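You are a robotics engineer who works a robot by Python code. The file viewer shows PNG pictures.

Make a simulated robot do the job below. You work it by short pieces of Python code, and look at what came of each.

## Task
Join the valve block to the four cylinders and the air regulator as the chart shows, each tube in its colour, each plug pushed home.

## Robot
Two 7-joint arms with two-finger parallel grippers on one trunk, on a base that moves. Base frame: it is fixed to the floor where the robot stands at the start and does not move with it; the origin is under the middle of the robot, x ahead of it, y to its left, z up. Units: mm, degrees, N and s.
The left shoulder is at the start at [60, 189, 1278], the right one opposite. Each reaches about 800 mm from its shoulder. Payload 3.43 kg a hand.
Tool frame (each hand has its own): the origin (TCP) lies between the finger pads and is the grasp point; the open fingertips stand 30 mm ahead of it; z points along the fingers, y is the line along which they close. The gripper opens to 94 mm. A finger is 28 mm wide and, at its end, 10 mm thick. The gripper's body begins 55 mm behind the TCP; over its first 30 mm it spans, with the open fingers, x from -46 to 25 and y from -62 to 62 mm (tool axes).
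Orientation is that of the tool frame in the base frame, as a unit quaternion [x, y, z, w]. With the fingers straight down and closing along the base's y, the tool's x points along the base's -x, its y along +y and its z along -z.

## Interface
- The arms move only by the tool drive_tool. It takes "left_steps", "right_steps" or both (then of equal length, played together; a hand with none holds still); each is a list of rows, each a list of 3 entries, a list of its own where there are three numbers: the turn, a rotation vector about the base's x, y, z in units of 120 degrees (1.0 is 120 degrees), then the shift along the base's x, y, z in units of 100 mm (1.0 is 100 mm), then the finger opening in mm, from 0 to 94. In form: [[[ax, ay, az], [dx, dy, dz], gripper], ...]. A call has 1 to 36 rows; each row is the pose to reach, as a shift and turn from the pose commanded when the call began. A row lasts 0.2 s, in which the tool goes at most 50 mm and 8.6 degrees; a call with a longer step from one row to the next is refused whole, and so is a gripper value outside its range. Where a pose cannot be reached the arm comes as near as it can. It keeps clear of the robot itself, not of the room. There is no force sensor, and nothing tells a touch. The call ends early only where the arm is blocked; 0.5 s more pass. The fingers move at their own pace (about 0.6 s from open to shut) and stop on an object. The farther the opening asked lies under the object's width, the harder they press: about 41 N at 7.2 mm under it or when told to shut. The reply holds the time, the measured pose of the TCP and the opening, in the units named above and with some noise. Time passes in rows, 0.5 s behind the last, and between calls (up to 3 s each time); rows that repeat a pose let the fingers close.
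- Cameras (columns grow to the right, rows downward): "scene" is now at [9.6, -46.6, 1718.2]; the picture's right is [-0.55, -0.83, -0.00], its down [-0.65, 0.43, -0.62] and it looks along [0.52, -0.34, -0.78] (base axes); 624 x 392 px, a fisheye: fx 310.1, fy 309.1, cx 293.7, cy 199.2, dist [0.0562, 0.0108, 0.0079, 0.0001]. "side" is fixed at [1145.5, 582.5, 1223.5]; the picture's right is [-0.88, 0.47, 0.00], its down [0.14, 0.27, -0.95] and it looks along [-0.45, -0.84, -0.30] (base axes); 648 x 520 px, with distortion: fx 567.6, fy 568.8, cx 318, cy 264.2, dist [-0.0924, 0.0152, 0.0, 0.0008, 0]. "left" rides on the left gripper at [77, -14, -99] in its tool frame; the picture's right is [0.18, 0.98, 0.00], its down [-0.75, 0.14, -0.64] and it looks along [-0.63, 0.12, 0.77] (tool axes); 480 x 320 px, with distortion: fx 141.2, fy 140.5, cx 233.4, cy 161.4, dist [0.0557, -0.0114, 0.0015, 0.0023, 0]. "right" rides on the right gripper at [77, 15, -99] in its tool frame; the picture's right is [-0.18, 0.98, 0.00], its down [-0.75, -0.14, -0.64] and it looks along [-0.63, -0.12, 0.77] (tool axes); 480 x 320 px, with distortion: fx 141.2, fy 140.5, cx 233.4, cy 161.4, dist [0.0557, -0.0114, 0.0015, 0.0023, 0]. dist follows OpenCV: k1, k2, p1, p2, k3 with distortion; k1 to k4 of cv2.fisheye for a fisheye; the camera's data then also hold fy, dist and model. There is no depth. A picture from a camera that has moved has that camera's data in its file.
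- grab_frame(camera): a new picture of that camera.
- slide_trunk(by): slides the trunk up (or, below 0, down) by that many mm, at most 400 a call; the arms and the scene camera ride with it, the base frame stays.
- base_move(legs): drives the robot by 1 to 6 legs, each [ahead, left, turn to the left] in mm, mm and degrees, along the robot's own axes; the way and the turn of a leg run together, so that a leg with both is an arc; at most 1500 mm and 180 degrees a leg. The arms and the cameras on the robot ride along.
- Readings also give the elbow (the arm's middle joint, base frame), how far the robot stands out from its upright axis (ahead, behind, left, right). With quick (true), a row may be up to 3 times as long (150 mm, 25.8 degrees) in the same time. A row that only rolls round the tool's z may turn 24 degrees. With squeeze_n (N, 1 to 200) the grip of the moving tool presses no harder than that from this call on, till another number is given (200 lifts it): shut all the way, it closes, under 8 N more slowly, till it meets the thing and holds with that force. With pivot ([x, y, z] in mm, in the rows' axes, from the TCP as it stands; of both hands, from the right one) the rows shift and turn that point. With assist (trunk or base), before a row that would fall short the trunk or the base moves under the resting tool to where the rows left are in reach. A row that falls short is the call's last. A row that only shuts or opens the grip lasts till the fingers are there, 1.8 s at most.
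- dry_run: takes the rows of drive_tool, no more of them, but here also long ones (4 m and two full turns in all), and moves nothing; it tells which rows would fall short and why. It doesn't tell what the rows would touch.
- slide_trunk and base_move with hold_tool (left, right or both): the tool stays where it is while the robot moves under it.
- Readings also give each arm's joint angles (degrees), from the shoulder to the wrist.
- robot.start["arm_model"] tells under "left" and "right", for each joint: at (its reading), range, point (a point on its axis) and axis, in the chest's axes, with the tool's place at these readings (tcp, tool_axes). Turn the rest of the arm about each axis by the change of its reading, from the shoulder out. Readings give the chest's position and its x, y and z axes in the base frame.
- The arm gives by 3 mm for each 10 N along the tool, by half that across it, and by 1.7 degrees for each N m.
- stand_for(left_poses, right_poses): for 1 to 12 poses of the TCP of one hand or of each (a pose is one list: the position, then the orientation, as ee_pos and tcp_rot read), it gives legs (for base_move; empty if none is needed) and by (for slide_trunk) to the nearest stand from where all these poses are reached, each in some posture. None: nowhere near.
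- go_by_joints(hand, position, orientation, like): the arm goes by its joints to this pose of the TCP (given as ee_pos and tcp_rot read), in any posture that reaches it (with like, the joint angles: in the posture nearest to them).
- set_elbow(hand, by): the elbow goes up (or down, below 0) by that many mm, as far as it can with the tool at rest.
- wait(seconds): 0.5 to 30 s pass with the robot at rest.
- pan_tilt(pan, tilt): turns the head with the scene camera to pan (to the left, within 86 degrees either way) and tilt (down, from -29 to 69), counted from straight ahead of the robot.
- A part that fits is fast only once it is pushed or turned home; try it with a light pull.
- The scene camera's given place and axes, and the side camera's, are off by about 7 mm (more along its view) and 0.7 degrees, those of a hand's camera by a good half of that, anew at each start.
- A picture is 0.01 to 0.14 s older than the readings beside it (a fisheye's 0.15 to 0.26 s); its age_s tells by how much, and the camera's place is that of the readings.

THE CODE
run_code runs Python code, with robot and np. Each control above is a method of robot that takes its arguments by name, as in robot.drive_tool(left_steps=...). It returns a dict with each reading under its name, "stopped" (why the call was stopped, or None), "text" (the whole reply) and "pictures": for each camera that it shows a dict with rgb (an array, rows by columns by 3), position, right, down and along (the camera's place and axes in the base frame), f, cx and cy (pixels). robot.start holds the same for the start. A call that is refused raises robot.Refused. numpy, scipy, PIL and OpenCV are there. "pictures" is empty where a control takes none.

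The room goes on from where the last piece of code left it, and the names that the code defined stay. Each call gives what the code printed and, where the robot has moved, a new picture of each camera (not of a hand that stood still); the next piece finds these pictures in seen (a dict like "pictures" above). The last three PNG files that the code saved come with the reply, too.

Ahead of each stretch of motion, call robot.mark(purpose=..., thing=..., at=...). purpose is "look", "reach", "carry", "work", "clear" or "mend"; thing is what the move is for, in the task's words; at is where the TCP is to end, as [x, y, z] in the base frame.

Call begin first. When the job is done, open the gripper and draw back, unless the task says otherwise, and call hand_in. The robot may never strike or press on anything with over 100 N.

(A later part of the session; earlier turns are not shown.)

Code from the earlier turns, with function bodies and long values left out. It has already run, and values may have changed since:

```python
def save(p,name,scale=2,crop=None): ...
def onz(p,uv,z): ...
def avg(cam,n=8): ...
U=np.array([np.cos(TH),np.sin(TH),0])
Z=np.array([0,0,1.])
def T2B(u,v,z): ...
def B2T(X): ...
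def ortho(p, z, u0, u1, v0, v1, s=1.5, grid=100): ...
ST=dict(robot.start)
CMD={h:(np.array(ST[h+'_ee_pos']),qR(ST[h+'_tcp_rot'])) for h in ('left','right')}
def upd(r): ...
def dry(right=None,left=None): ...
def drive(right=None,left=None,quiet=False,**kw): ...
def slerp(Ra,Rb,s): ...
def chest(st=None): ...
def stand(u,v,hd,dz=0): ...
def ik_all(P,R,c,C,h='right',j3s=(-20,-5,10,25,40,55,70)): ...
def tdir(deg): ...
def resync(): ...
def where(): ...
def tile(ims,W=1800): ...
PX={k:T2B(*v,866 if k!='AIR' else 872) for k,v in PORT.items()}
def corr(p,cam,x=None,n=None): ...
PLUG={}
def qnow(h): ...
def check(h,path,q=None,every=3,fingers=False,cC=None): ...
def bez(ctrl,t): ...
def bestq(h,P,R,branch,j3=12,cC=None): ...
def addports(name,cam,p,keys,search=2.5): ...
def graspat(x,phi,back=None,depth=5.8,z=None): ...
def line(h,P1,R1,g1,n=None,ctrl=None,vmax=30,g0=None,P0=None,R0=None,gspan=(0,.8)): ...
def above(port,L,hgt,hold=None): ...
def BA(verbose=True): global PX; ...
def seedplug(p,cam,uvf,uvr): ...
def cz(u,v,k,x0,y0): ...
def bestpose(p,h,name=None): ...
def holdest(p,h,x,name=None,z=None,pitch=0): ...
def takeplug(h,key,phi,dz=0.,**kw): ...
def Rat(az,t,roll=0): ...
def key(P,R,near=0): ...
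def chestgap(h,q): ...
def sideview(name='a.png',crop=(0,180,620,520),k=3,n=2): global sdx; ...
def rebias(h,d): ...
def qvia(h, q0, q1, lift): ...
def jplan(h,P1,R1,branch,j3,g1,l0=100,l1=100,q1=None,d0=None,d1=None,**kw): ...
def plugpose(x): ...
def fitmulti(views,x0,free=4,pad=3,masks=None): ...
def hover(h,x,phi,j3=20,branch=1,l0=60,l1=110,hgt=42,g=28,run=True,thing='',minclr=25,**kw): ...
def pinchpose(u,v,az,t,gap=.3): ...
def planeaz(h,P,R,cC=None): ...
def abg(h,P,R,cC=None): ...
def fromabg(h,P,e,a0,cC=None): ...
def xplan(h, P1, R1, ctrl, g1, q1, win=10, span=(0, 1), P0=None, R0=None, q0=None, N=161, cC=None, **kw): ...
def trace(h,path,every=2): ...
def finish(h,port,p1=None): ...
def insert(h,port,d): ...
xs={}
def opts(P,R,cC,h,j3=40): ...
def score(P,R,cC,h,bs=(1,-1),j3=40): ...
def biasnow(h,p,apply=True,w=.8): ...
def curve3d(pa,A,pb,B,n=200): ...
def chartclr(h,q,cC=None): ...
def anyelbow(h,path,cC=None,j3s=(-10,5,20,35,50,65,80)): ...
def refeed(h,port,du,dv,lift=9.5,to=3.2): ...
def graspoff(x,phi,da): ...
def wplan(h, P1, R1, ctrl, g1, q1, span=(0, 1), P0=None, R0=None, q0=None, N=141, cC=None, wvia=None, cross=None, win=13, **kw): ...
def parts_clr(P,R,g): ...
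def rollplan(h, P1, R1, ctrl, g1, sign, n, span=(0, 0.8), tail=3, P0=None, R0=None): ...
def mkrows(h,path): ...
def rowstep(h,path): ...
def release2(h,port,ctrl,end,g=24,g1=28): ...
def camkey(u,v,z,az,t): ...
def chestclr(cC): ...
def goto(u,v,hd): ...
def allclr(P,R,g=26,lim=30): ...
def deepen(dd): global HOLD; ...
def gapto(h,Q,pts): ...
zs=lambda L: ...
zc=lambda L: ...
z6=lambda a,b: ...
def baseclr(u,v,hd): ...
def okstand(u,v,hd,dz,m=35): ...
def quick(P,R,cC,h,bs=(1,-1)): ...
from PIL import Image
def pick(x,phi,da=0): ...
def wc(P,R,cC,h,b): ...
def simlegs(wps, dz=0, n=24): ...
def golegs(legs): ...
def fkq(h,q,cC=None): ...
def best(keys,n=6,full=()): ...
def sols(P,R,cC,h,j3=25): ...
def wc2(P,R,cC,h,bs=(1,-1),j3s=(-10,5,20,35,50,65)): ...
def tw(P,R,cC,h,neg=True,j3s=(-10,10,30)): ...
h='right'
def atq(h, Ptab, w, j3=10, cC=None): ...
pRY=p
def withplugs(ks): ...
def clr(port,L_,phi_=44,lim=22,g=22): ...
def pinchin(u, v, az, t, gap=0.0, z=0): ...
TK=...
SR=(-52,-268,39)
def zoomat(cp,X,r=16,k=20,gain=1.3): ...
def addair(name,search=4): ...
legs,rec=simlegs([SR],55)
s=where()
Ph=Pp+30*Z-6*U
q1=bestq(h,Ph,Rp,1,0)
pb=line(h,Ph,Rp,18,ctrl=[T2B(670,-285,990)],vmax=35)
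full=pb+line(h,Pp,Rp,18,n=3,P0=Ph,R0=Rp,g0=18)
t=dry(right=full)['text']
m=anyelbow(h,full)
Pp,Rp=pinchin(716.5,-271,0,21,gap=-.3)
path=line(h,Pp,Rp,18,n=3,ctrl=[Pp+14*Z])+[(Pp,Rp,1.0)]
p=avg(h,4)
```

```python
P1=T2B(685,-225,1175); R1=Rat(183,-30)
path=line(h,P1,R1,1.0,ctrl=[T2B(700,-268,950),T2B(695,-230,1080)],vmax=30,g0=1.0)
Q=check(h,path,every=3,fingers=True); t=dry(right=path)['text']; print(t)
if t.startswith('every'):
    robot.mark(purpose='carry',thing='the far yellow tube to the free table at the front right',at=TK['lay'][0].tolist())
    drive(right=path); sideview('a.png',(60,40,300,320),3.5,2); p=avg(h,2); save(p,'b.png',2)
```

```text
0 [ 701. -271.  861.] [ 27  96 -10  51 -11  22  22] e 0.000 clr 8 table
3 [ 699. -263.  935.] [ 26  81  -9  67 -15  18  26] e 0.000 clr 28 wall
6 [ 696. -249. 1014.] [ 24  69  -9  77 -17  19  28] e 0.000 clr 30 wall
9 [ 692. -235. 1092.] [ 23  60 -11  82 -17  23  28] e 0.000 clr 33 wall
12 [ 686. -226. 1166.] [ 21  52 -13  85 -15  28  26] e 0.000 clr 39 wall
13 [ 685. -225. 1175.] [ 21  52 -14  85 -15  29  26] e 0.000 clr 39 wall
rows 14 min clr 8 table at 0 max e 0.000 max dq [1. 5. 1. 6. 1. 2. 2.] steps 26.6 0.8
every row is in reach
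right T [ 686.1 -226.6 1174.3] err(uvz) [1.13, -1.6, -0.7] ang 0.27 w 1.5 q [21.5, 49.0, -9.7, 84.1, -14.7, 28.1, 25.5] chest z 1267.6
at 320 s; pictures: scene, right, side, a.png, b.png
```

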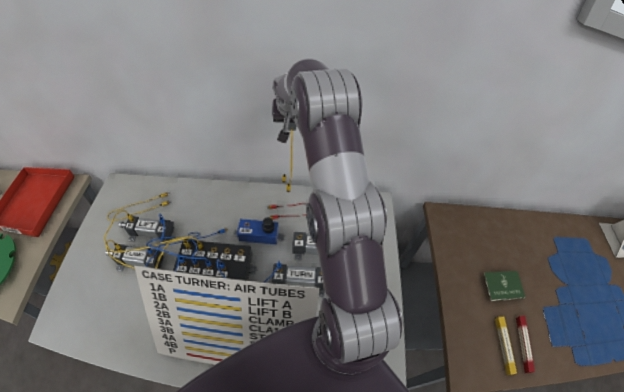

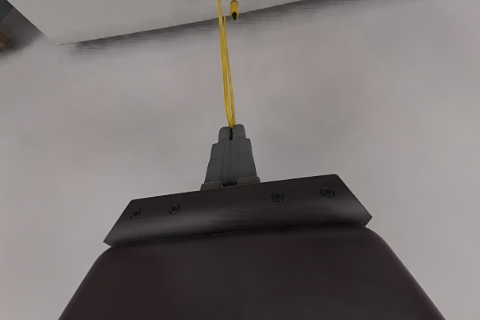

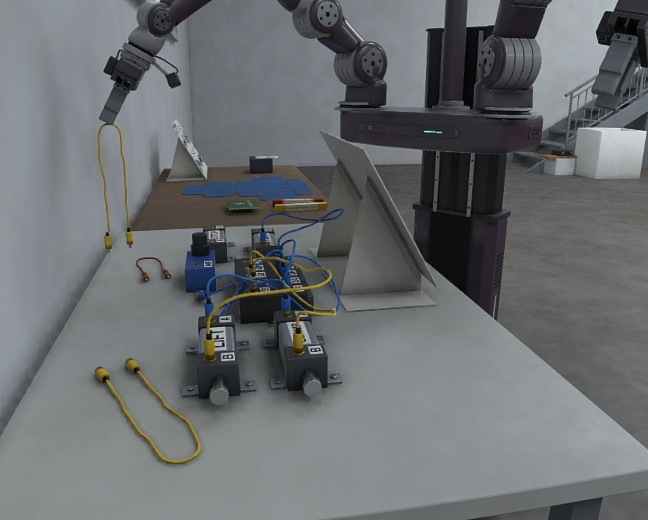

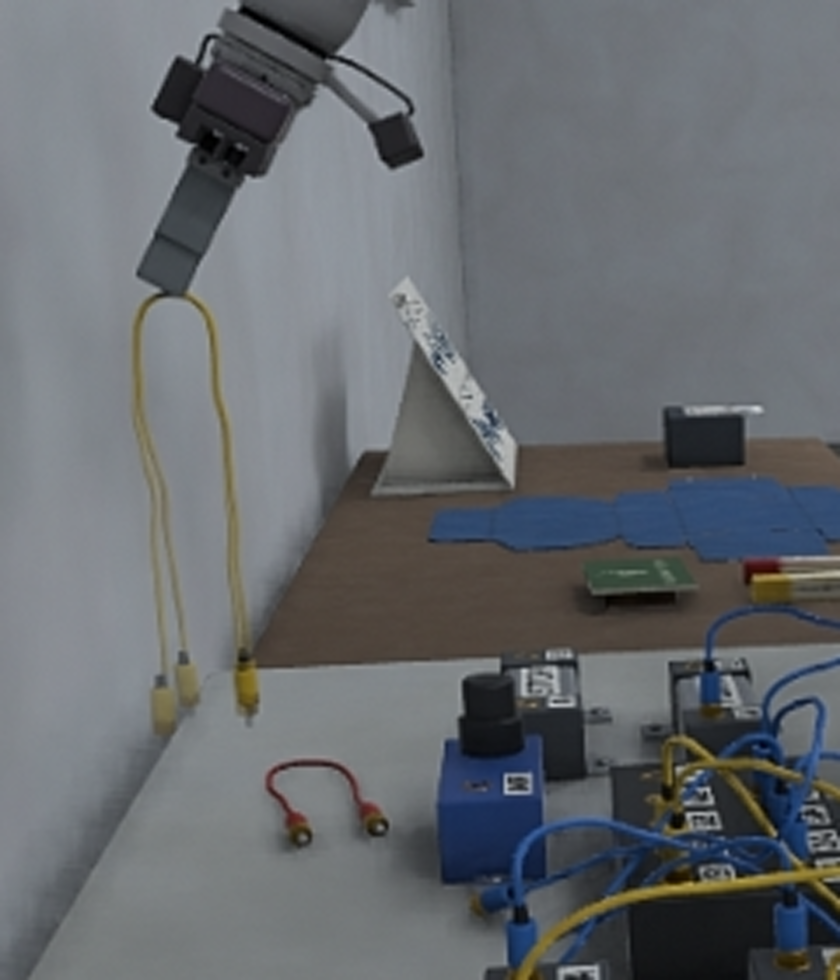

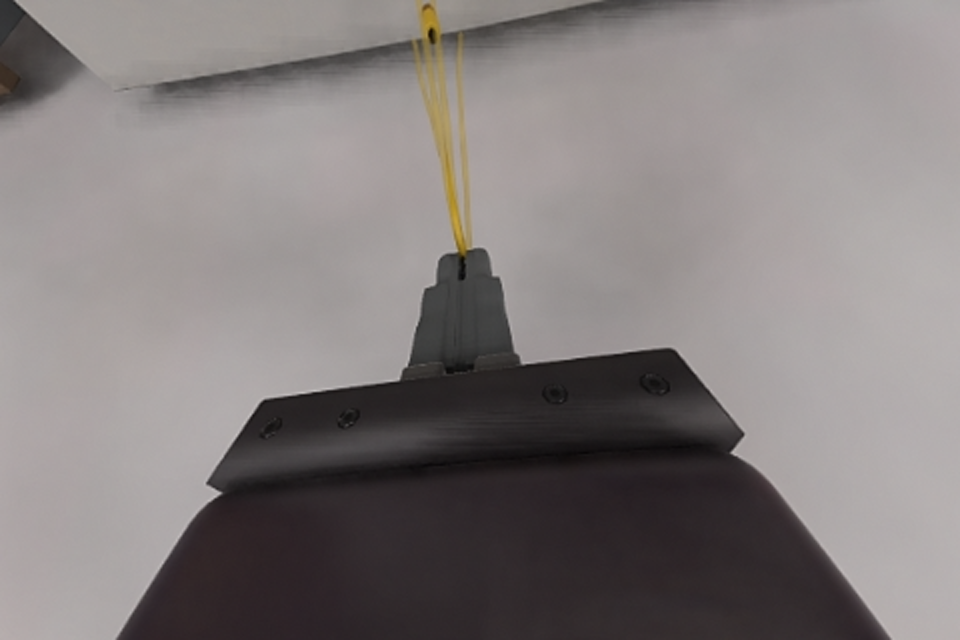

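```python
P1=T2B(575,-565,1178); R1=Rat(262,-28); q1=bestq(h,P1,R1,-1,5); print(sols(P1,R1,chest(),h,5))
path=line(h,P1,R1,1.0,ctrl=[T2B(680,-420,1178),T2B(660,-550,1178)],vmax=27,g0=1.0)
Q=check(h,path,every=2,fingers=True); t=dry(right=path)['text']; print(t,rowstep(h,path))
SB0=(-200,-200,35); legs,rec=simlegs([SB0],-12); cC=stand(*SB0,-12)
for k,PR in {'touch':pinchin(105,-450,85,28,0,290),'lay':pinchin(355,-470,85,24),'Y1a':TK['Y1a'],'TB70':TK['TB70']}.items(): print(k,sols(*PR,cC,h,15),wc2(*PR,cC,h),round(quick(*PR,cC,h)[0]))
```

```text
[71, 50, 4, 60, -154, -79, 58] tw -95 c116wall g229
0 [ 685. -234. 1175.] [ 23  49 -10  84 -13  28  22] e 0.000 clr 39 wall
2 [ 683. -279. 1176.] [29 46 -9 88  1 25 -1] e 0.000 clr 40 wall
4 [ 680. -329. 1176.] [ 37  45  -9  90  18  26 -30] e 0.000 clr 43 wall
6 [ 675. -380. 1177.] [ 44  45  -8  89  29  32 -54] e 0.000 clr 48 wall
8 [ 668. -430. 1177.] [ 52  48  -9  85  34  41 -71] e 0.000 clr 53 wall
10 [ 655. -479. 1178.] [ 59  51 -10  80  34  52 -86] e 0.000 clr 56 wall
12 [ 634. -524. 1178.] [  64   56  -21   88   35   55 -103] e 0.119 clr 84 wall
14 [ 600. -557. 1178.] [  68   54  -21   95   34   55 -118] e 0.252 clr 121 wall
16 [ 575. -565. 1178.] [  70   53  -21  100   31   55 -129] e 0.308 clr 132 chart
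rows 17 min clr 39 wall at 0 max e 0.308 max dq [ 4.  6. 11.  5.  9.  6. 15.] steps 25.3 7.3
right hand would fall short: row 12, 13, 14, 15, 16, 17 (row 12: joint 6 at its end (1 is at the shoulder); short by 10.0 mm and 2.0 degrees; another posture of the arm reaches the last pose; with assist the robot looks for a place from which the rows are in reach) 7.301703180654345
legs [[-75.1, 144.0, -4.0]] min leg/col/chest [30. 50. 48.]
touch [95, 10, 16, 127, 20, 52, -161] tw -141 c172chart g114 | [95, 10, 16, 127, -160, -52, 19] tw -141 c172chart g114 139 23
lay [68, 76, 16, 61, 32, 43, -144] tw -112 c73table g159 | [68, 76, 16, 61, -148, -43, 36] tw -112 c73table g159 117 70
Y1a [57, 76, 16, 88, -17, 46, 0] tw -16 c37chart g154 25 45
TB70 [20, 83, 16, 45, 143, -70, -31] tw 112 c23plugTA g167 25 43
at 323 s; pictures: scene, side
```

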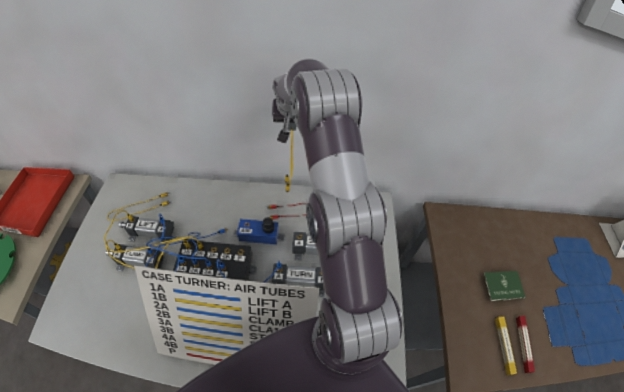

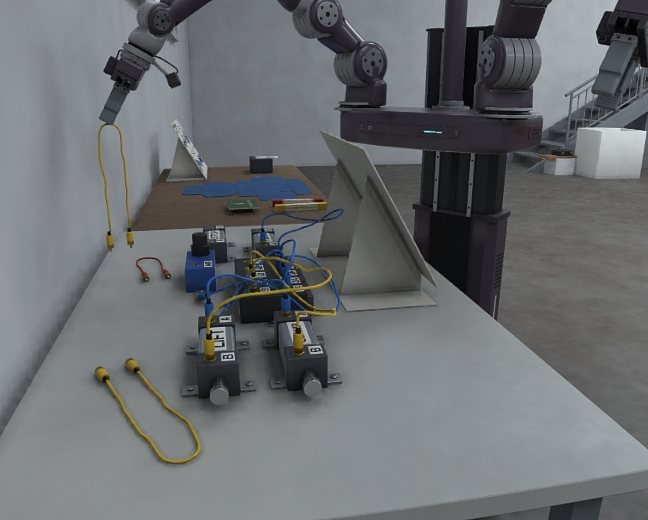

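```python
def posq(P,R,cC,j3s=(-10,15,40)):
    return [q[[2,4,5,6]].round(0).astype(int).tolist() for q in ik_all(P,R,*cC,h,j3s=j3s) if q[5]>0]
for S_ in ((-200,-200,35),(-180,-205,37)):
  for dz in (-12,50):
    cC=stand(*S_,dz); print(S_,dz,wc2(*TK['TB70'],cC,h),round(quick(*TK['TB70'],cC,h)[0]),round(quick(*TK['Y1a'],cC,h)[0]))
    for az,t_ in ((80,15),(80,8),(72,15)):
        print('  ',az,t_,[posq(*pinchin(u,v,az,t_,0,z),cC) for u,v,z in ((105,-450,290),(240,-460,200),(355,-470,0))],round(chestgap(h,bestq(h,*pinchin(105,-450,az,t_,0,290),-1,15,cC))))
```

```text
(-200, -200, 35) -12 25 43 45
   80 15 [[[15, 17, 38, -149], [40, 15, 44, -147]], [[-10, 30, 28, -144], [15, 28, 30, -142], [40, 24, 34, -138]], [[-10, 31, 28, -138], [15, 29, 30, -136], [40, 25, 35, -131]]] 103
Traceback (most recent call last):
  File "code215", line 7, in <module>
    print('  ',az,t_,[posq(*pinchin(u,v,az,t_,0,z),cC) for u,v,z in ((105,-450,290),(240,-460,200),(355,-470,0))],round(chestgap(h,bestq(h,*pinchin(105,-450,az,t_,0,290),-1,15,cC))))
                                                                                                                        ~~~~~~~~^^^^^^^^^^^^^^^^^^^^^^^^^^^^^^^^^^^^^^^^^^^^^^^^^^^^
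  File "code48", line 15, in chestgap
    X,r=armpts(h,q,(np.zeros(3),np.eye(3))); X=X[9:]; r=r[9:]
        ~~~~~~^^^^^^^^^^^^^^^^^^^^^^^^^^^^^
  File "code48", line 7, in armpts
    c,C=cC or chest(); p,R,pts,ax=ARM[h].fk(q); p=c+C@p; R=C@R; pts=c+pts@C.T; X=[];r=[]
                                  ~~~~~~~~~^^^
  File "code6", line 14, in fk
    dq=np.radians(np.array(q)-s.q0)
                  ~~~~~~~~~~~^~~~~
TypeError: unsupported operand type(s) for -: 'NoneType' and 'float'
at 323 s; pictures: none, as the robot has not moved
```

```python
SB0=(-185,-205,37); cC=stand(*SB0,-12); print(wc2(*TK['TB70'],cC,h),wc2(*TK['TB70'],stand(*SB0,40),h),quick(*TK['TB70'],stand(*SB0,40),h)[0],chestgap(h,bestq(h,*pinchin(105,-450,80,15,0,290),1,15,cC)))
P1=T2B(560,-560,1178); R1=Rat(200,-32)
path=line(h,P1,R1,1.0,ctrl=[T2B(670,-420,1178),T2B(640,-550,1178)],vmax=27,g0=1.0)
Q=check(h,path,every=3,fingers=True); t=dry(right=path)['text']; print(t,rowstep(h,path)); legs,rec=simlegs([SB0],-12)
if t.startswith('every'):
    drive(right=path); r=golegs(legs); print(ST['right_gripper_width']); sideview('a.png',(130,40,370,320),3.5,1); sc=avg('scene',1); save(sc,'b.png',2)
```

```text
23 30 34.46459960251184 92.96291299750396
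0 [ 684. -233. 1175.] [ 22  49 -10  84 -14  28  24] e 0.000 clr 40 wall
3 [ 678. -302. 1176.] [31 45 -8 91 -4 22  6] e 0.000 clr 46 wall
6 [ 667. -376. 1177.] [ 40  42  -7  95  14  21 -21] e 0.000 clr 56 wall
9 [ 651. -449. 1178.] [ 50  40  -6  97  30  23 -48] e 0.000 clr 72 wall
12 [ 622. -517. 1178.] [ 61  38  -5  98  41  29 -70] e 0.000 clr 101 wall
15 [ 568. -558. 1178.] [ 70  34  -3 104  48  33 -89] e 0.000 clr 132 chart
16 [ 560. -560. 1178.] [ 71  33  -2 105  49  33 -92] e 0.000 clr 132 chart
rows 17 min clr 40 wall at 0 max e 0.000 max dq [3. 2. 1. 3. 6. 2. 9.] steps 24.8 1.7
every row is in reach 1.7457002442303324
legs [[-63.8, 132.1, -2.0]] min leg/col/chest [30. 50. 48.]
right T [ 560.5 -561.2 1178.2] err(uvz) [0.46, -1.16, 0.2] ang 0.17 w 1.4 q [71.1, 30.4, 1.6, 103.6, 49.3, 33.5, -91.5] chest z 1266.7
(np.float64(-188.7), np.float64(-205.6), 37.0, 1267.9) None [ 418. -518. 1179. -162.  -32.    0.] [-163.  398. 1229.  131.  -11.  -29.]
1.4
at 335 s; pictures: scene, right, left, side, a.png, b.png
```

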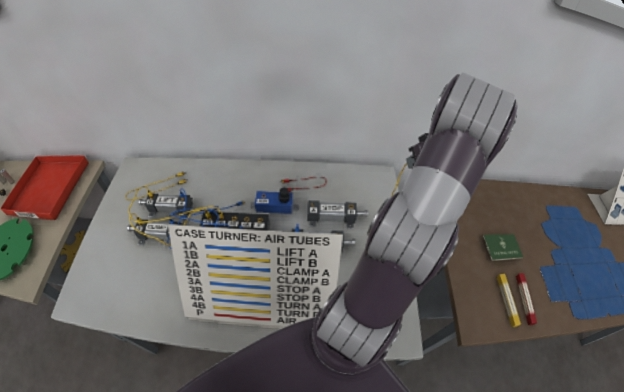

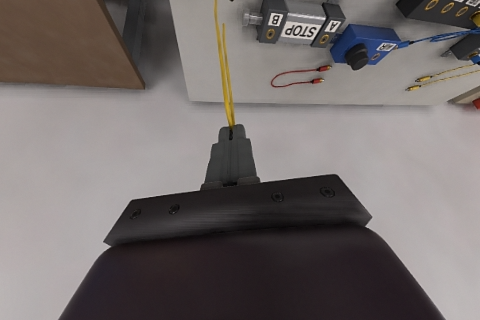

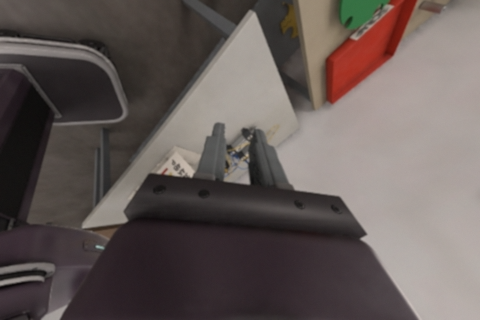

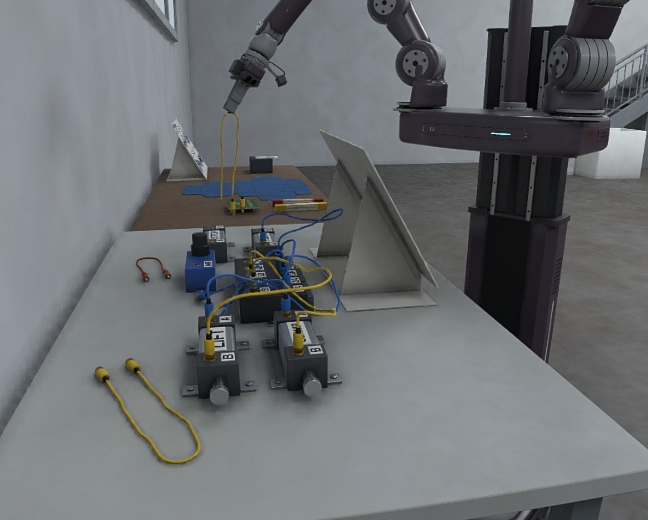

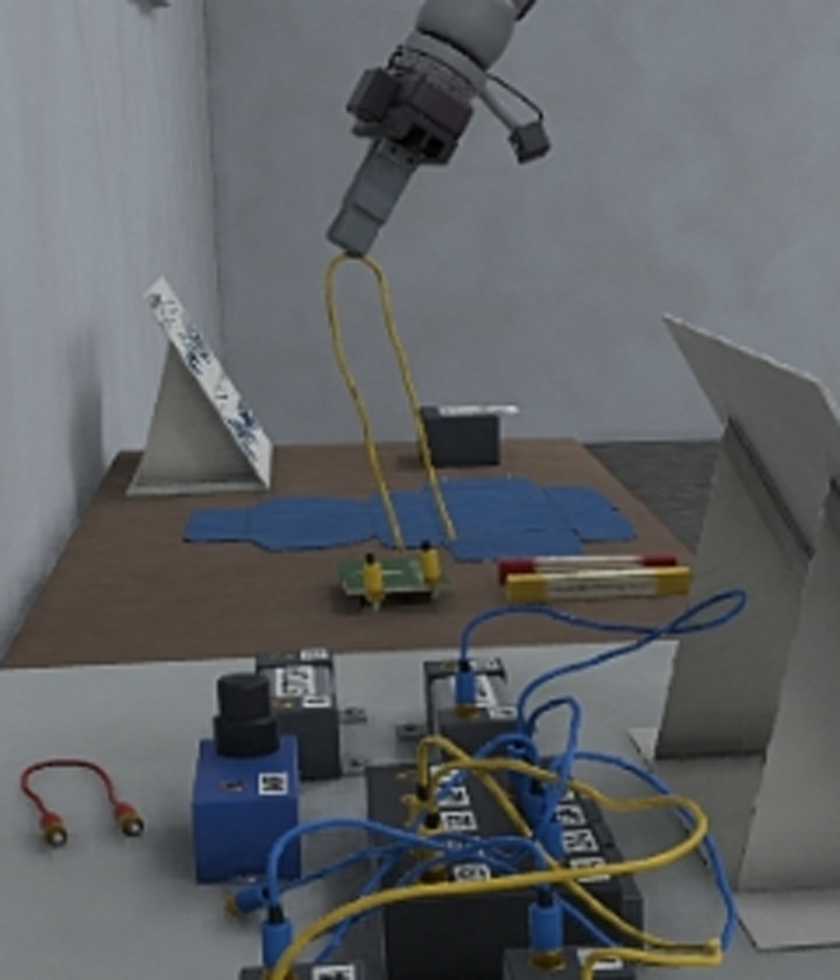

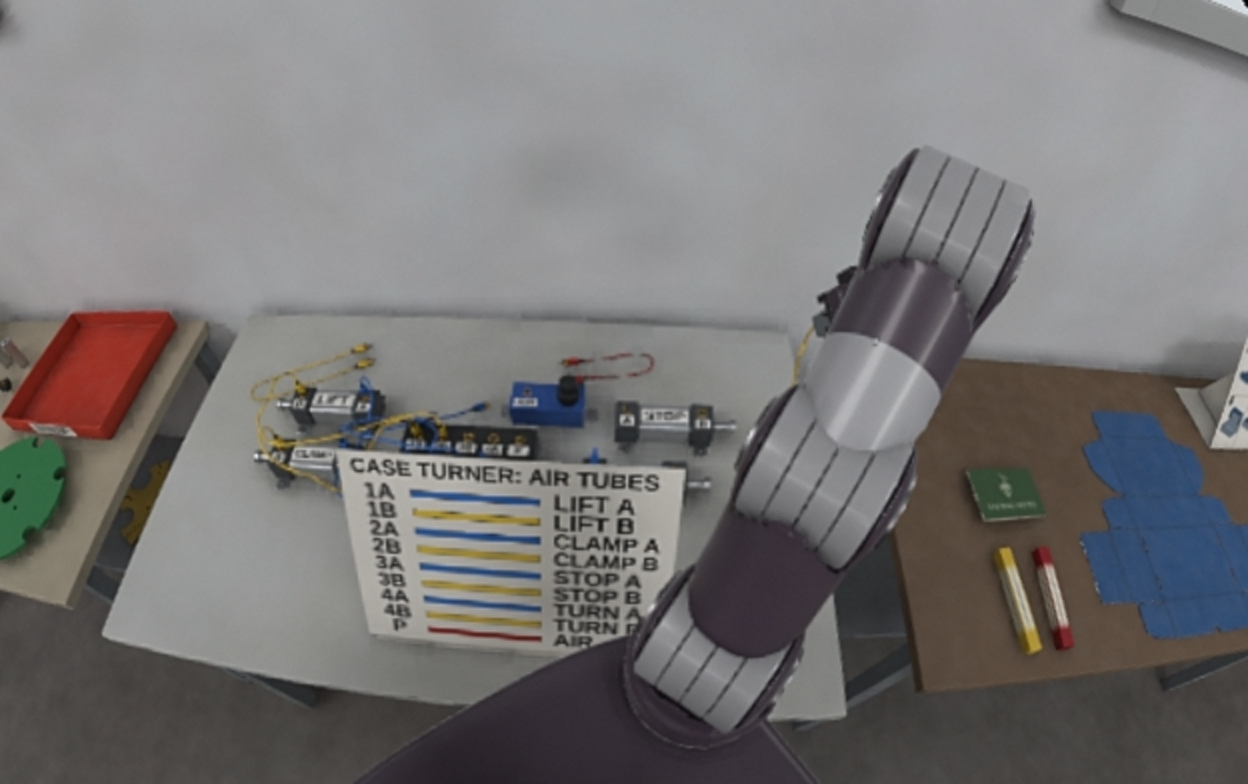

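```python
def soft(cp,R0,R1,n,g,ramp=5.):
    ts=np.linspace(0,1,200); B=np.array([bez(cp,t) for t in ts]); s=np.r_[0,np.cumsum(np.linalg.norm(np.diff(B,axis=0),axis=1))]
    tt=np.linspace(0,n,400); v=np.clip(np.minimum(tt,n-tt)/ramp,0,1); a=np.r_[0,np.cumsum(v[1:]+v[:-1])]; a=np.interp(np.arange(1,n+1),tt,a/a[-1])
    return [(np.array([np.interp(x*s[-1],s,B[:,i]) for i in range(3)]),slerp(R0,R1,x),g) for x in a]
biasnow(h,avg(h,1))
Pt,Rt=pinchin(105,-452,80,15,0,292); Pl,Rl=pinchin(362,-474,82,18,gap=1.5)
pa=soft([CMD[h][0],T2B(250,-500,1178),Pt],CMD[h][1],Rt,16,1.0)
pb=soft([Pt,T2B(160,-458,1070),T2B(325,-474,990),Pl],Rt,Rl,18,1.0,3.)
path=pa+pb; Q=check(h,path,every=3,fingers=True); t=dry(right=path)['text']; print(t,rowstep(h,path),min(chestgap(h,q) for q in Q)); m=anyelbow(h,path)
if t.startswith('every') and m>30 and min(chestgap(h,q) for q in Q)>40:
    drive(right=path); p=avg(h,3); save(p,'b.png',2); sc=avg('scene',4); Image.fromarray(ortho(corr(sc,'scene'),826,-30,560,-660,-280,1.8,50)).save('a.png')
```

```text
bias cam [0.91, -2.17, -0.76] meas [0.0, 0.0, 0.0] ang 0.22 0.00
0 [ 416. -518. 1179.] [ 71  31   2 103  49  34 -92] e 0.000 clr 207 chart
3 [ 372. -513. 1178.] [  74   26    3  109   47   37 -102] e 0.000 clr 185 chart
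6 [ 288. -501. 1173.] [  81   18    5  118   40   41 -119] e 0.000 clr 162 chart
9 [ 202. -486. 1163.] [  87   11    8  128   30   42 -135] e 0.000 clr 125 chart
12 [ 128. -470. 1150.] [  93    5   10  137   20   40 -148] e 0.000 clr 134 chart
15 [ 103. -464. 1144.] [  96    3   11  140   16   38 -153] e 0.000 clr 141 chart
18 [ 130. -463. 1115.] [  90   10   14  137   21   32 -153] e 0.000 clr 119 chart
21 [ 190. -465. 1064.] [  81   22   18  126   30   26 -153] e 0.000 clr 104 chart
24 [ 250. -470. 1013.] [  75   35   18  113   35   26 -152] e 0.000 clr 104 chart
27 [ 305. -476.  957.] [  71   50   16   98   35   27 -148] e 0.000 clr 100 Trod
30 [ 347. -484.  891.] [  69   66   13   83   33   30 -144] e 0.000 clr 38 table
33 [ 360. -488.  854.] [  68   75   11   74   32   32 -143] e 0.000 clr 1 table
rows 34 min clr 1 table at 33 max e 0.000 max dq [3. 6. 2. 5. 4. 3. 6.] steps 29.4 5.9
every row is in reach 5.8532751917570325 93.61100297816341
chart/wall clr by elbow {-10: 98, 5: 98, 20: 97, 35: 97, 50: 97, 65: 97, 80: 99}
right T [ 360.3 -488.3  855.1] err(uvz) [0.26, -0.4, 1.17] ang 0.29 w 1.2 q [68.3, 69.6, 18.8, 70.8, 31.8, 32.0, -142.3] chest z 1264.7
at 347 s; pictures: scene, right, side, b.png, a.png
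```

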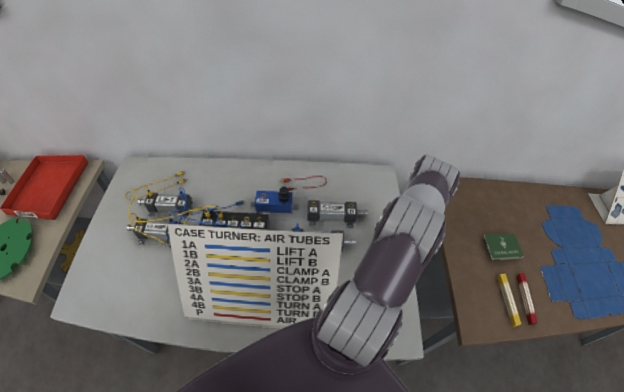

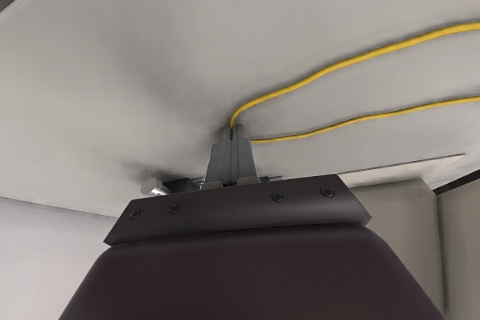

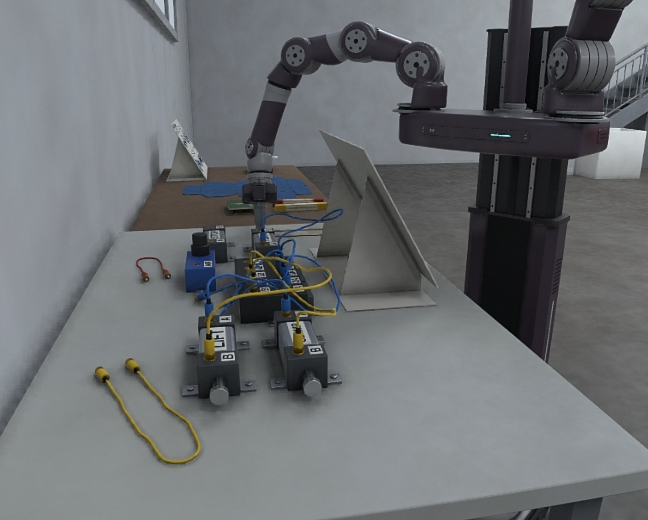

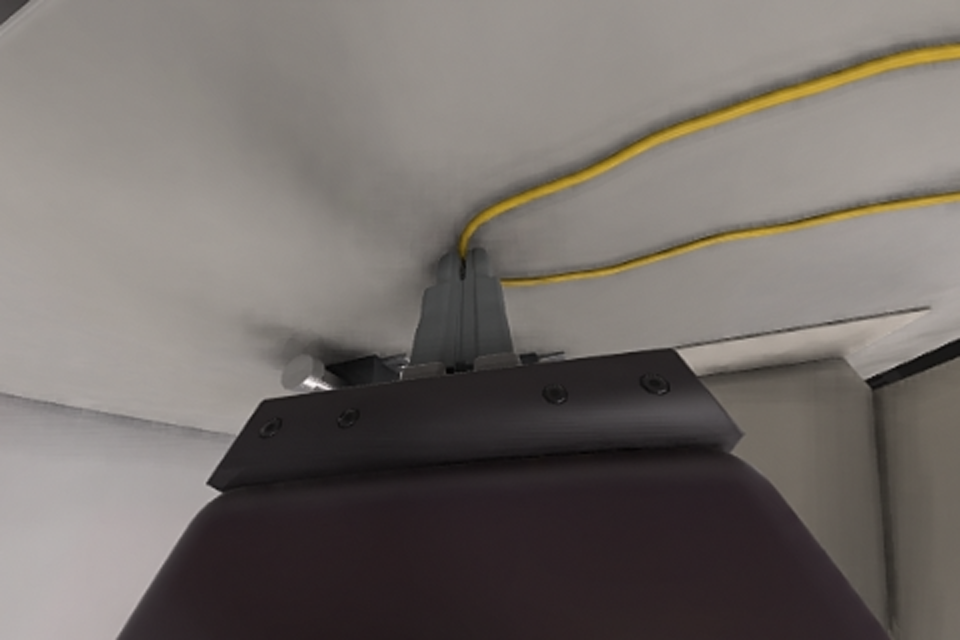

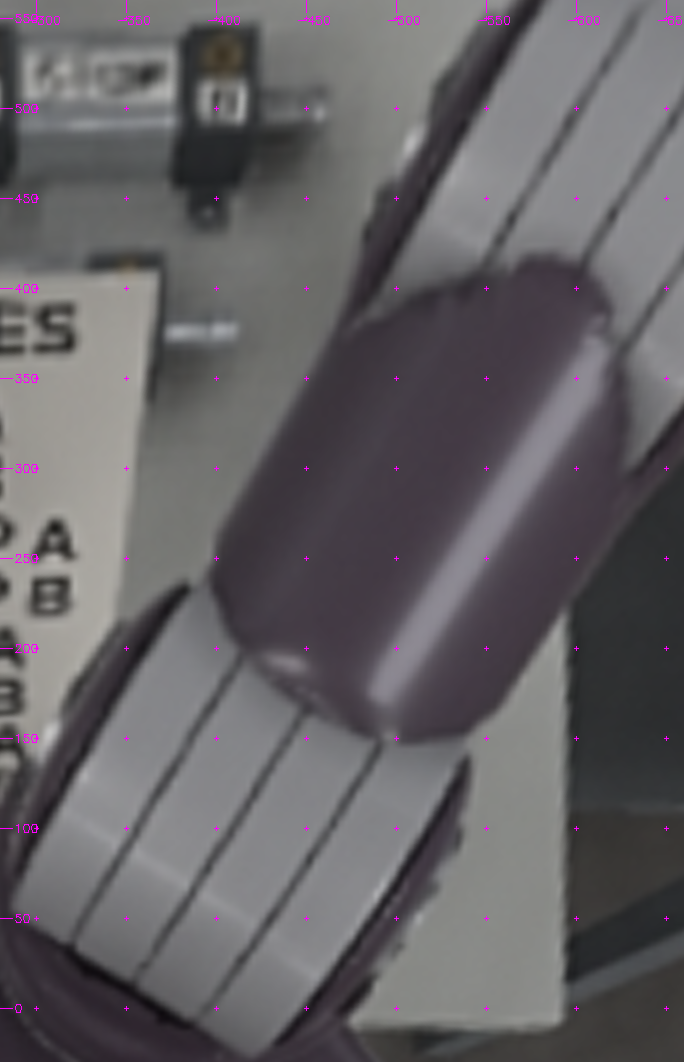

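```python
cp=corr(p,'right')
for pts in ([(500,212),(600,168),(700,125),(800,92),(900,62),(955,52)],[(520,283),(600,273),(700,243),(800,225),(900,205),(955,197)]):
    print(B2T(onz(cp,[cz(u,v,2,0,0) for u,v in pts],821.7))[:,:2].round(0).tolist())
sideview('a.png',(240,200,360,260),10,6)
```

```text
[[338.0, -507.0], [299.0, -511.0], [268.0, -514.0], [242.0, -514.0], [218.0, -513.0], [203.0, -511.0]]
[[337.0, -458.0], [294.0, -449.0], [249.0, -453.0], [209.0, -447.0], [173.0, -444.0], [152.0, -441.0]]
at 347 s; pictures: a.png
```

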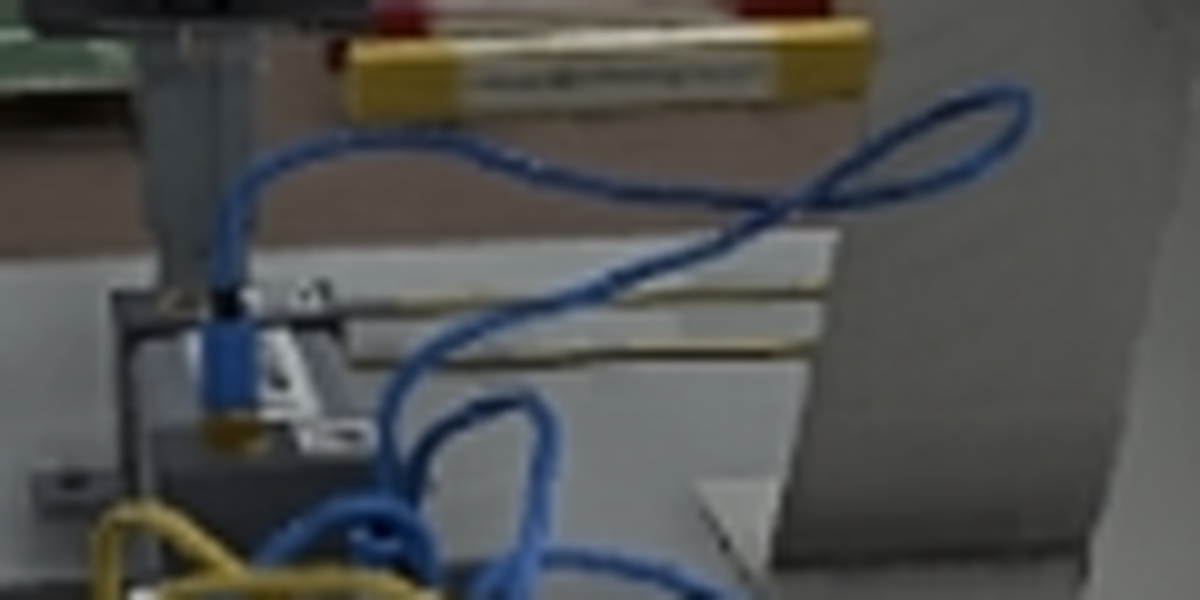

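```python
phi=43; x0=np.array([95,-433,173,0,0.]); Pg,Rg=pick(x0,phi,0); Ph=Pg+55*Z-12*tdir(173); q1=bestq(h,Ph,Rg,1,18); print(sols(Ph,Rg,chest(),h,18),sols(Pg,Rg,chest(),h,18))
P0,R0=CMD[h]
pth=wplan(h,Ph,Rg,[(360,-490,930),(270,-470,970),(170,-445,950)],24,q1,span=(.08,.92),g0=14,wmax=7.6)
path=[(P0,R0,14)]+pth
Q=check(h,path,every=3,fingers=True); t=dry(right=path)['text']; print(t,rowstep(h,path),min(chestgap(h,q) for q in Q)); m=anyelbow(h,path)
if t.startswith('every') and m>20 and rowstep(h,path)<8.55:
    robot.mark(purpose='reach',thing='the yellow tube for TURN B',at=Pg.tolist())
    drive(right=path); p=avg(h,5); save(p,'b.png',2); biasnow(h,p,apply=False)
```

```text
[60, 66, 16, 98, -16, 47, 0] tw -16 c42chart g126 [61, 76, 16, 92, -18, 44, 1] tw -16 c40chart g141
0 [ 360. -488.  854.] [  68   70   18   70   32   33 -142] e 0.000 clr 1 table
3 [ 340. -485.  907.] [  68   60   18   81   27   34 -127] e 0.000 clr 52 table
6 [ 303. -477.  933.] [ 68  56  17  88  17  37 -99] e 0.000 clr 77 table
9 [ 265. -468.  944.] [ 67  54  17  93   8  40 -71] e 0.000 clr 87 table
12 [ 225. -458.  945.] [ 65  53  18  96  -2  43 -43] e 0.000 clr 71 chart
15 [ 181. -448.  936.] [ 62  56  20  97 -11  46 -16] e 0.000 clr 54 chart
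18 [ 141. -439.  906.] [ 60  63  22  94 -16  48   0] e 0.000 clr 42 chart
rows 19 min clr 1 table at 0 max e 0.000 max dq [1. 4. 1. 4. 3. 1. 9.] steps 24.5 7.2
every row is in reach 7.399306246679895 126.43227368266668
chart/wall clr by elbow {-10: 31, 5: 31, 20: 31, 35: 31, 50: 31, 65: 74, 80: 118}
right T [ 139.8 -440.3  904.5] err(uvz) [-0.71, -1.66, -1.99] ang 0.41 w 24.3 q [60.3, 62.2, 24.0, 93.0, -16.3, 48.1, -0.5] chest z 1264.7
bias cam [-0.31, -0.31, -1.21] meas [-0.71, -1.66, -1.99] ang 0.38 0.41
at 352 s; pictures: scene, right, side, b.png
```

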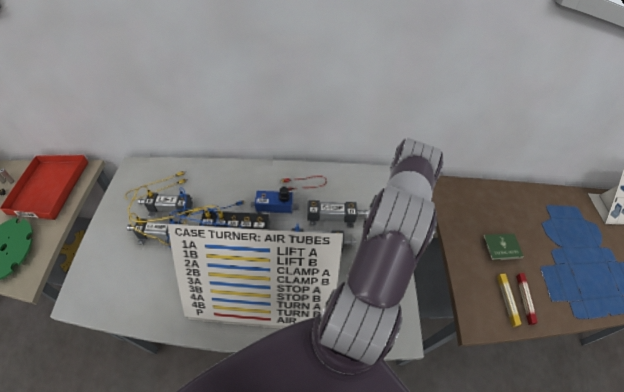

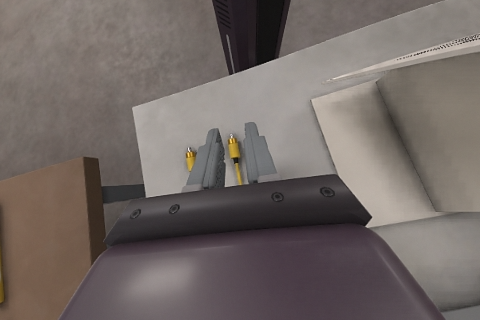

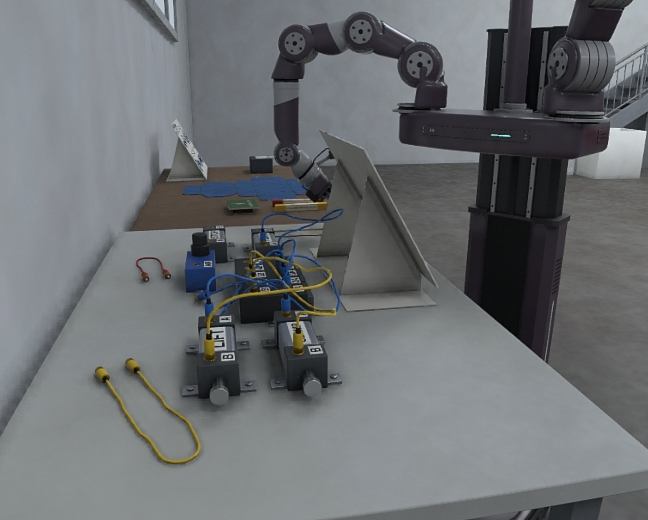

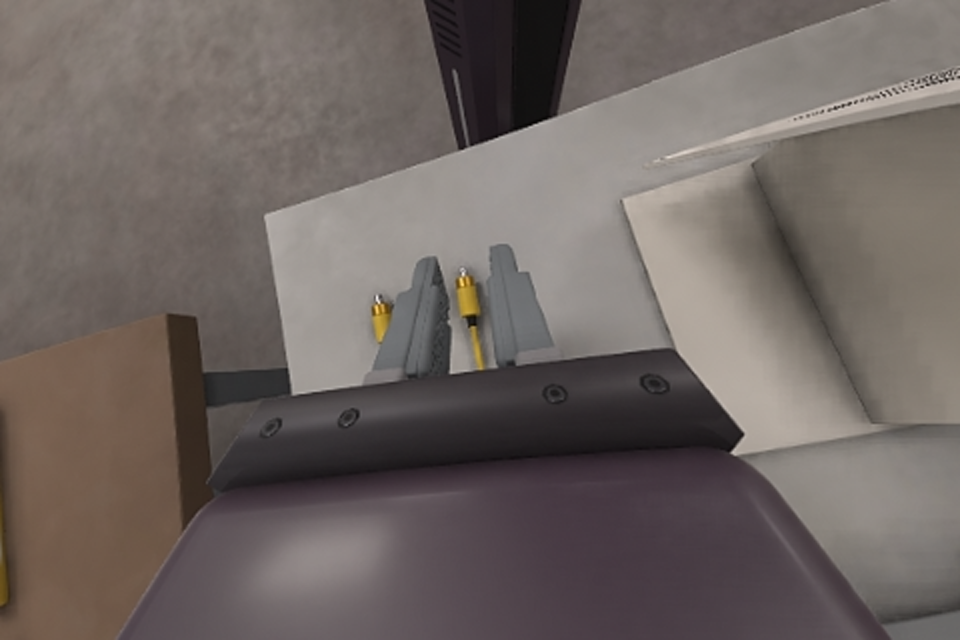

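```python
x=np.r_[seedplug(p,'right',cz(464,280,2,0,0),cz(473,318,2,0,0)),0,0]; print(x.round(1))
x,pics=fitmulti([('a','right',p)],x,3); Image.fromarray(tile(pics)).save('a.png'); xb=np.r_[seedplug(p,'right',cz(379,305,2,0,0),cz(383,343,2,0,0)),0,0]; print('other',xb.round(0)); xs['Y1b']=xb
biasnow(h,p); xo=graspoff(x,phi,0); print({k:int(v) for k,v in allclr(*graspat(xo,phi),g=24,lim=45).items()})
if abs(x[2]-173)<9 and np.hypot(x[0]-95,x[1]+433)<15:
    PLUG['tmp']=xo; p=takeplug(h,'tmp',phi,dz=-.4); del PLUG['tmp']
    HOLD,pic=holdest(p,h,xo); print(HOLD); Image.fromarray(pic).save('c.png'); save(p,'b.png',4,(170,80,310,200))
```

```text
[ 102.2 -442.7  178.6    0.     0. ]
fit [101.1, -442.5, 175.7, 0.0, 0.0] rms 0.94
other [ 103. -509.  174.    0.    0.]
bias cam [-0.31, -0.31, -1.21] meas [-0.71, -1.66, -1.99] ang 0.38 0.41
{'table': 0}
right T [ 135.9 -444.8  852.8] err(uvz) [1.03, 0.28, 1.71] ang 0.28 w 12.3 q [60.4, 71.7, 24.4, 85.0, -19.7, 45.9, 0.7] chest z 1264.7
from table: face [4.39, -0.77, 42.74] phi 42.9 yaw -0.2 depth 4.6 foot s -21.7 front corner s -3.0
in hand face [3.79, 0.25, 42.1] phi 42.9 yaw 0.0 depth 4.6 foot s -20.8 front corner s -2.1 x [-0.88, 0.25] e 8.0
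(array([ 3.8, -0.5, 42.1]), array([0.7, 0. , 0.7]))
at 353 s; pictures: scene, right, side, a.png, c.png, b.png
```

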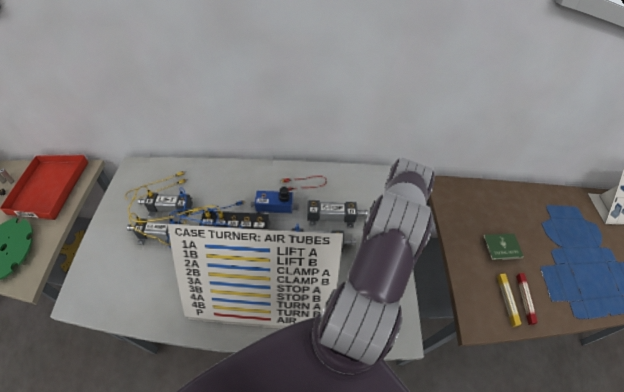

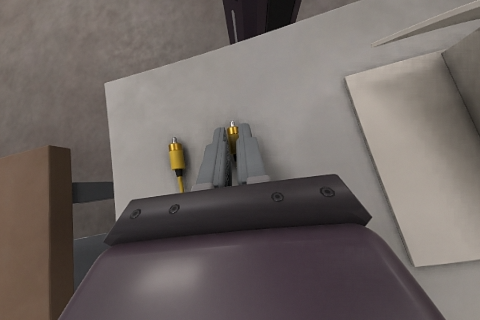

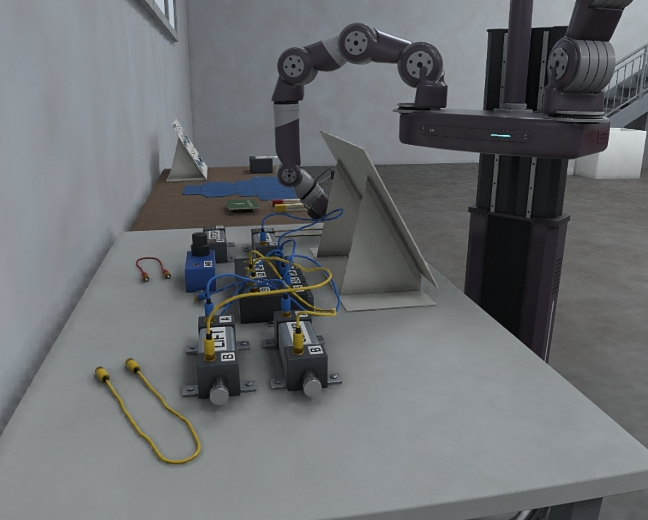

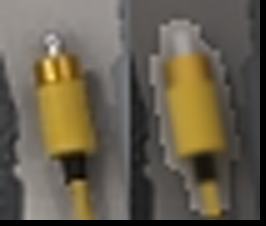

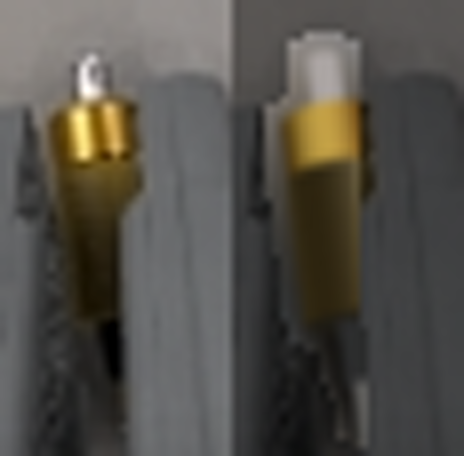

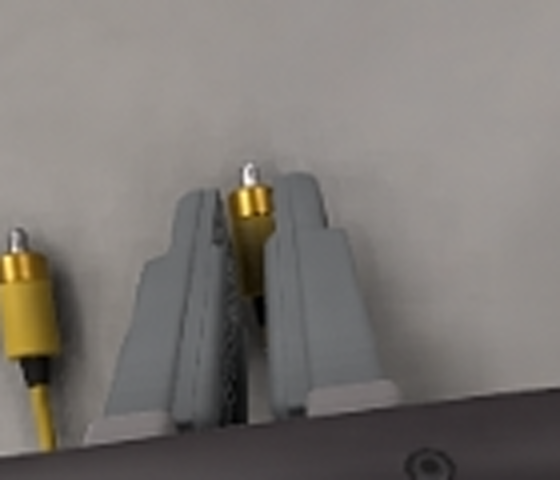

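```python
HOLD=(np.array([4.1,.05,42.4]),HOLD[1]); L=72
Pm,Rm,qm=atq(h,(240,-455,1050),(55,25,-2),20); print(qm.round(0),key(Pm,Rm).round(0),B2T(Pm+Rm@HOLD[0]).round(0))
pa=wplan(h,Pm,Rm,[(140,-448,960),(185,-455,1030)],0,qm,span=(.12,1),wmax=7.5,g0=0)
Q=check(h,pa,every=2,fingers=True); t=dry(right=pa)['text']; print(t,rowstep(h,pa),min(chestgap(h,q) for q in Q)); anyelbow(h,pa)
legs,rec=simlegs([SR],-15); cC=stand(*SR,-15); Pn,Rn_=fkq(h,Q[-1],cC); print(key(Pn,Rn_).round(0))
P2,R2=above('TB',L,20); q1=bestq(h,P2,R2,-1,20,cC); print(q1.round(0))
```

```text
[ 78.  25.  20. 123.  55.  25.  -2.] [ 240. -455. 1050.   87.   17.  -11.] [ 248. -439. 1011.]
0 [ 136. -446.  865.] [ 60  69  24  87 -20  46   0] e 0.000 clr 15 table
2 [ 143. -447.  915.] [ 64  58  25  95 -15  45   0] e 0.000 clr 52 chart
4 [ 151. -449.  944.] [ 69  51  24 100  -6  43   0] e 0.000 clr 61 chart
6 [ 160. -450.  967.] [ 74  45  24 105   3  40   0] e 0.000 clr 71 chart
8 [ 171. -451.  987.] [ 77  39  24 109  13  37   0] e 0.000 clr 80 chart
10 [ 184. -453. 1007.] [ 80  33  25 113  24  34   0] e 0.000 clr 76 chart
12 [ 202. -454. 1027.] [ 81  27  26 116  36  31   0] e 0.000 clr 69 chart
14 [ 230. -455. 1046.] [ 79  21  28 118  49  27   1] e 0.000 clr 67 chart
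15 [ 240. -455. 1050.] [ 78  20  28 118  52  26   1] e 0.000 clr 68 chart
rows 16 min clr 15 table at 0 max e 0.000 max dq [3. 6. 1. 5. 7. 2. 0.] steps 29.7 7.2
every row is in reach 7.177234064752294 113.13108070818032
chart/wall clr by elbow {-10: 35, 5: 35, 20: 35, 35: 35, 50: 35, 65: 52, 80: 53}
legs [[69.2, -133.3, 2.0]] min leg/col/chest [30. 49. 45.]
[ 380. -501. 1050.   89.   17.  -11.]
[  8.  60.  20.  93. 143. -49.  -6.]
at 353 s; pictures: scene, side
```

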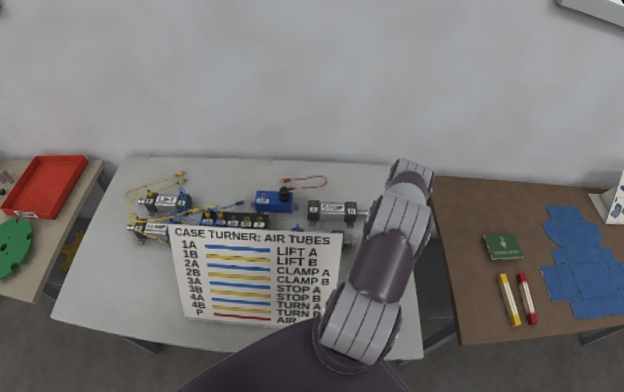

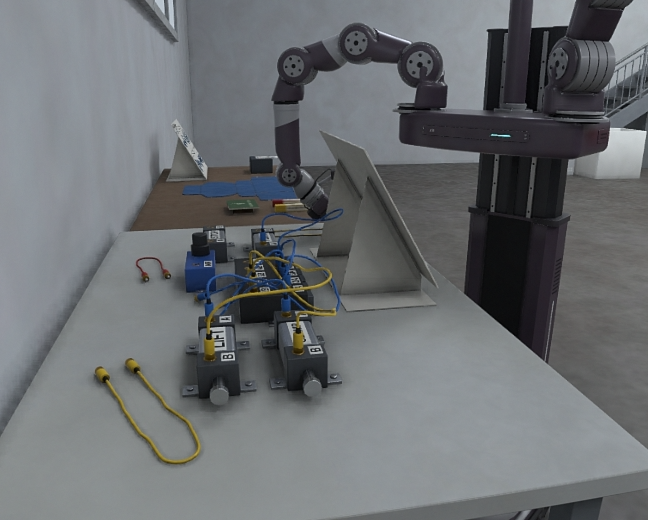

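```python
robot.mark(purpose='carry',thing='the yellow tube to TURN B',at=above('TB',L,0)[0].tolist())
drive(right=pa); r=golegs(legs); p=avg(h,2); biasnow(h,p); save(p,'b.png',2); sideview('a.png',(170,100,370,300),4.5,2)
q1=bestq(h,P2,R2,-1,20)
path=wplan(h,P2,R2,[(375,-420,1040),(384,-322,1000)],0,q1,span=(0,.85),cross=105,win=18,wmax=7.6,g0=0)
Q=check(h,path,every=2,fingers=True); t=dry(right=path)['text']; print(t,rowstep(h,path),min(chestgap(h,q) for q in Q)); anyelbow(h,path)
print(gapto(h,Q,[(378,-215,930),(360,-215,955),(320,-210,960)]))
```

```text
right T [ 240.5 -454.2 1052.2] err(uvz) [0.52, 0.76, 2.22] ang 0.23 w 12.3 q [77.6, 19.7, 29.2, 117.4, 53.1, 25.8, 0.1] chest z 1271.9
(np.float64(-49.9), np.float64(-269.0), 39.1, 1270.9) None [ 384. -504. 1051.   89.   18.  -11.] [ -45.  333. 1230.  132.  -11.  -29.]
bias cam [-0.11, 2.78, 0.64] meas [0.0, 0.0, 0.0] ang 0.20 0.00
0 [ 383. -498. 1050.] [ 77  20  30 118  55  26   0] e 0.000 clr 131 chart
2 [ 382. -477. 1047.] [ 76  17  34 119  67  26   3] e 0.000 clr 131 chart
4 [ 381. -454. 1041.] [ 72  14  39 121  81  24   6] e 0.000 clr 128 chart
6 [ 380. -413. 1027.] [ 58  14  40 121  91  16  13] e 0.000 clr 106 chart
8 [ 380. -399. 1022.] [ 48  19  33 124  86   6  16] e 0.000 clr 101 chart
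10 [ 380. -390. 1017.] [ 38  30  18 132  85  -4  18] e 0.000 clr 96 chart
12 [ 381. -380. 1011.] [ 28  40   5 137  93 -14   9] e 0.000 clr 90 chart
14 [ 381. -367. 1002.] [ 18  46   2 134 101 -24   3] e 0.000 clr 84 chart
16 [ 382. -347.  985.] [  8  56   0 126 117 -36  -1] e 0.000 clr 83 Tcyl
18 [ 383. -334.  969.] [  7  63  -3 117 133 -43  -3] e 0.000 clr 67 Tcyl
20 [ 385. -321.  938.] [  7  70  -4 109 142 -46  -3] e 0.000 clr 36 Tcyl
21 [ 385. -320.  924.] [  7  73  -4 107 142 -46  -4] e 0.000 clr 22 Tcyl
rows 22 min clr 22 Tcyl at 21 max e 0.000 max dq [ 8.  6.  9.  5. 10.  7.  5.] steps 24.0 7.2
every row is in reach 7.550686038895502 114.81558777071552
chart/wall clr by elbow {-10: 74, 5: 74, 20: 74, 35: 74, 50: 74, 65: 74, 80: 74}
[266, 256, 245, 234, 221, 202, 179, 171, 166, 162, 154, 137, 120, 102, 81, 55, 33, 24, 26, 34, 20, 9]
at 359 s; pictures: scene, right, left, side, b.png, a.png
```

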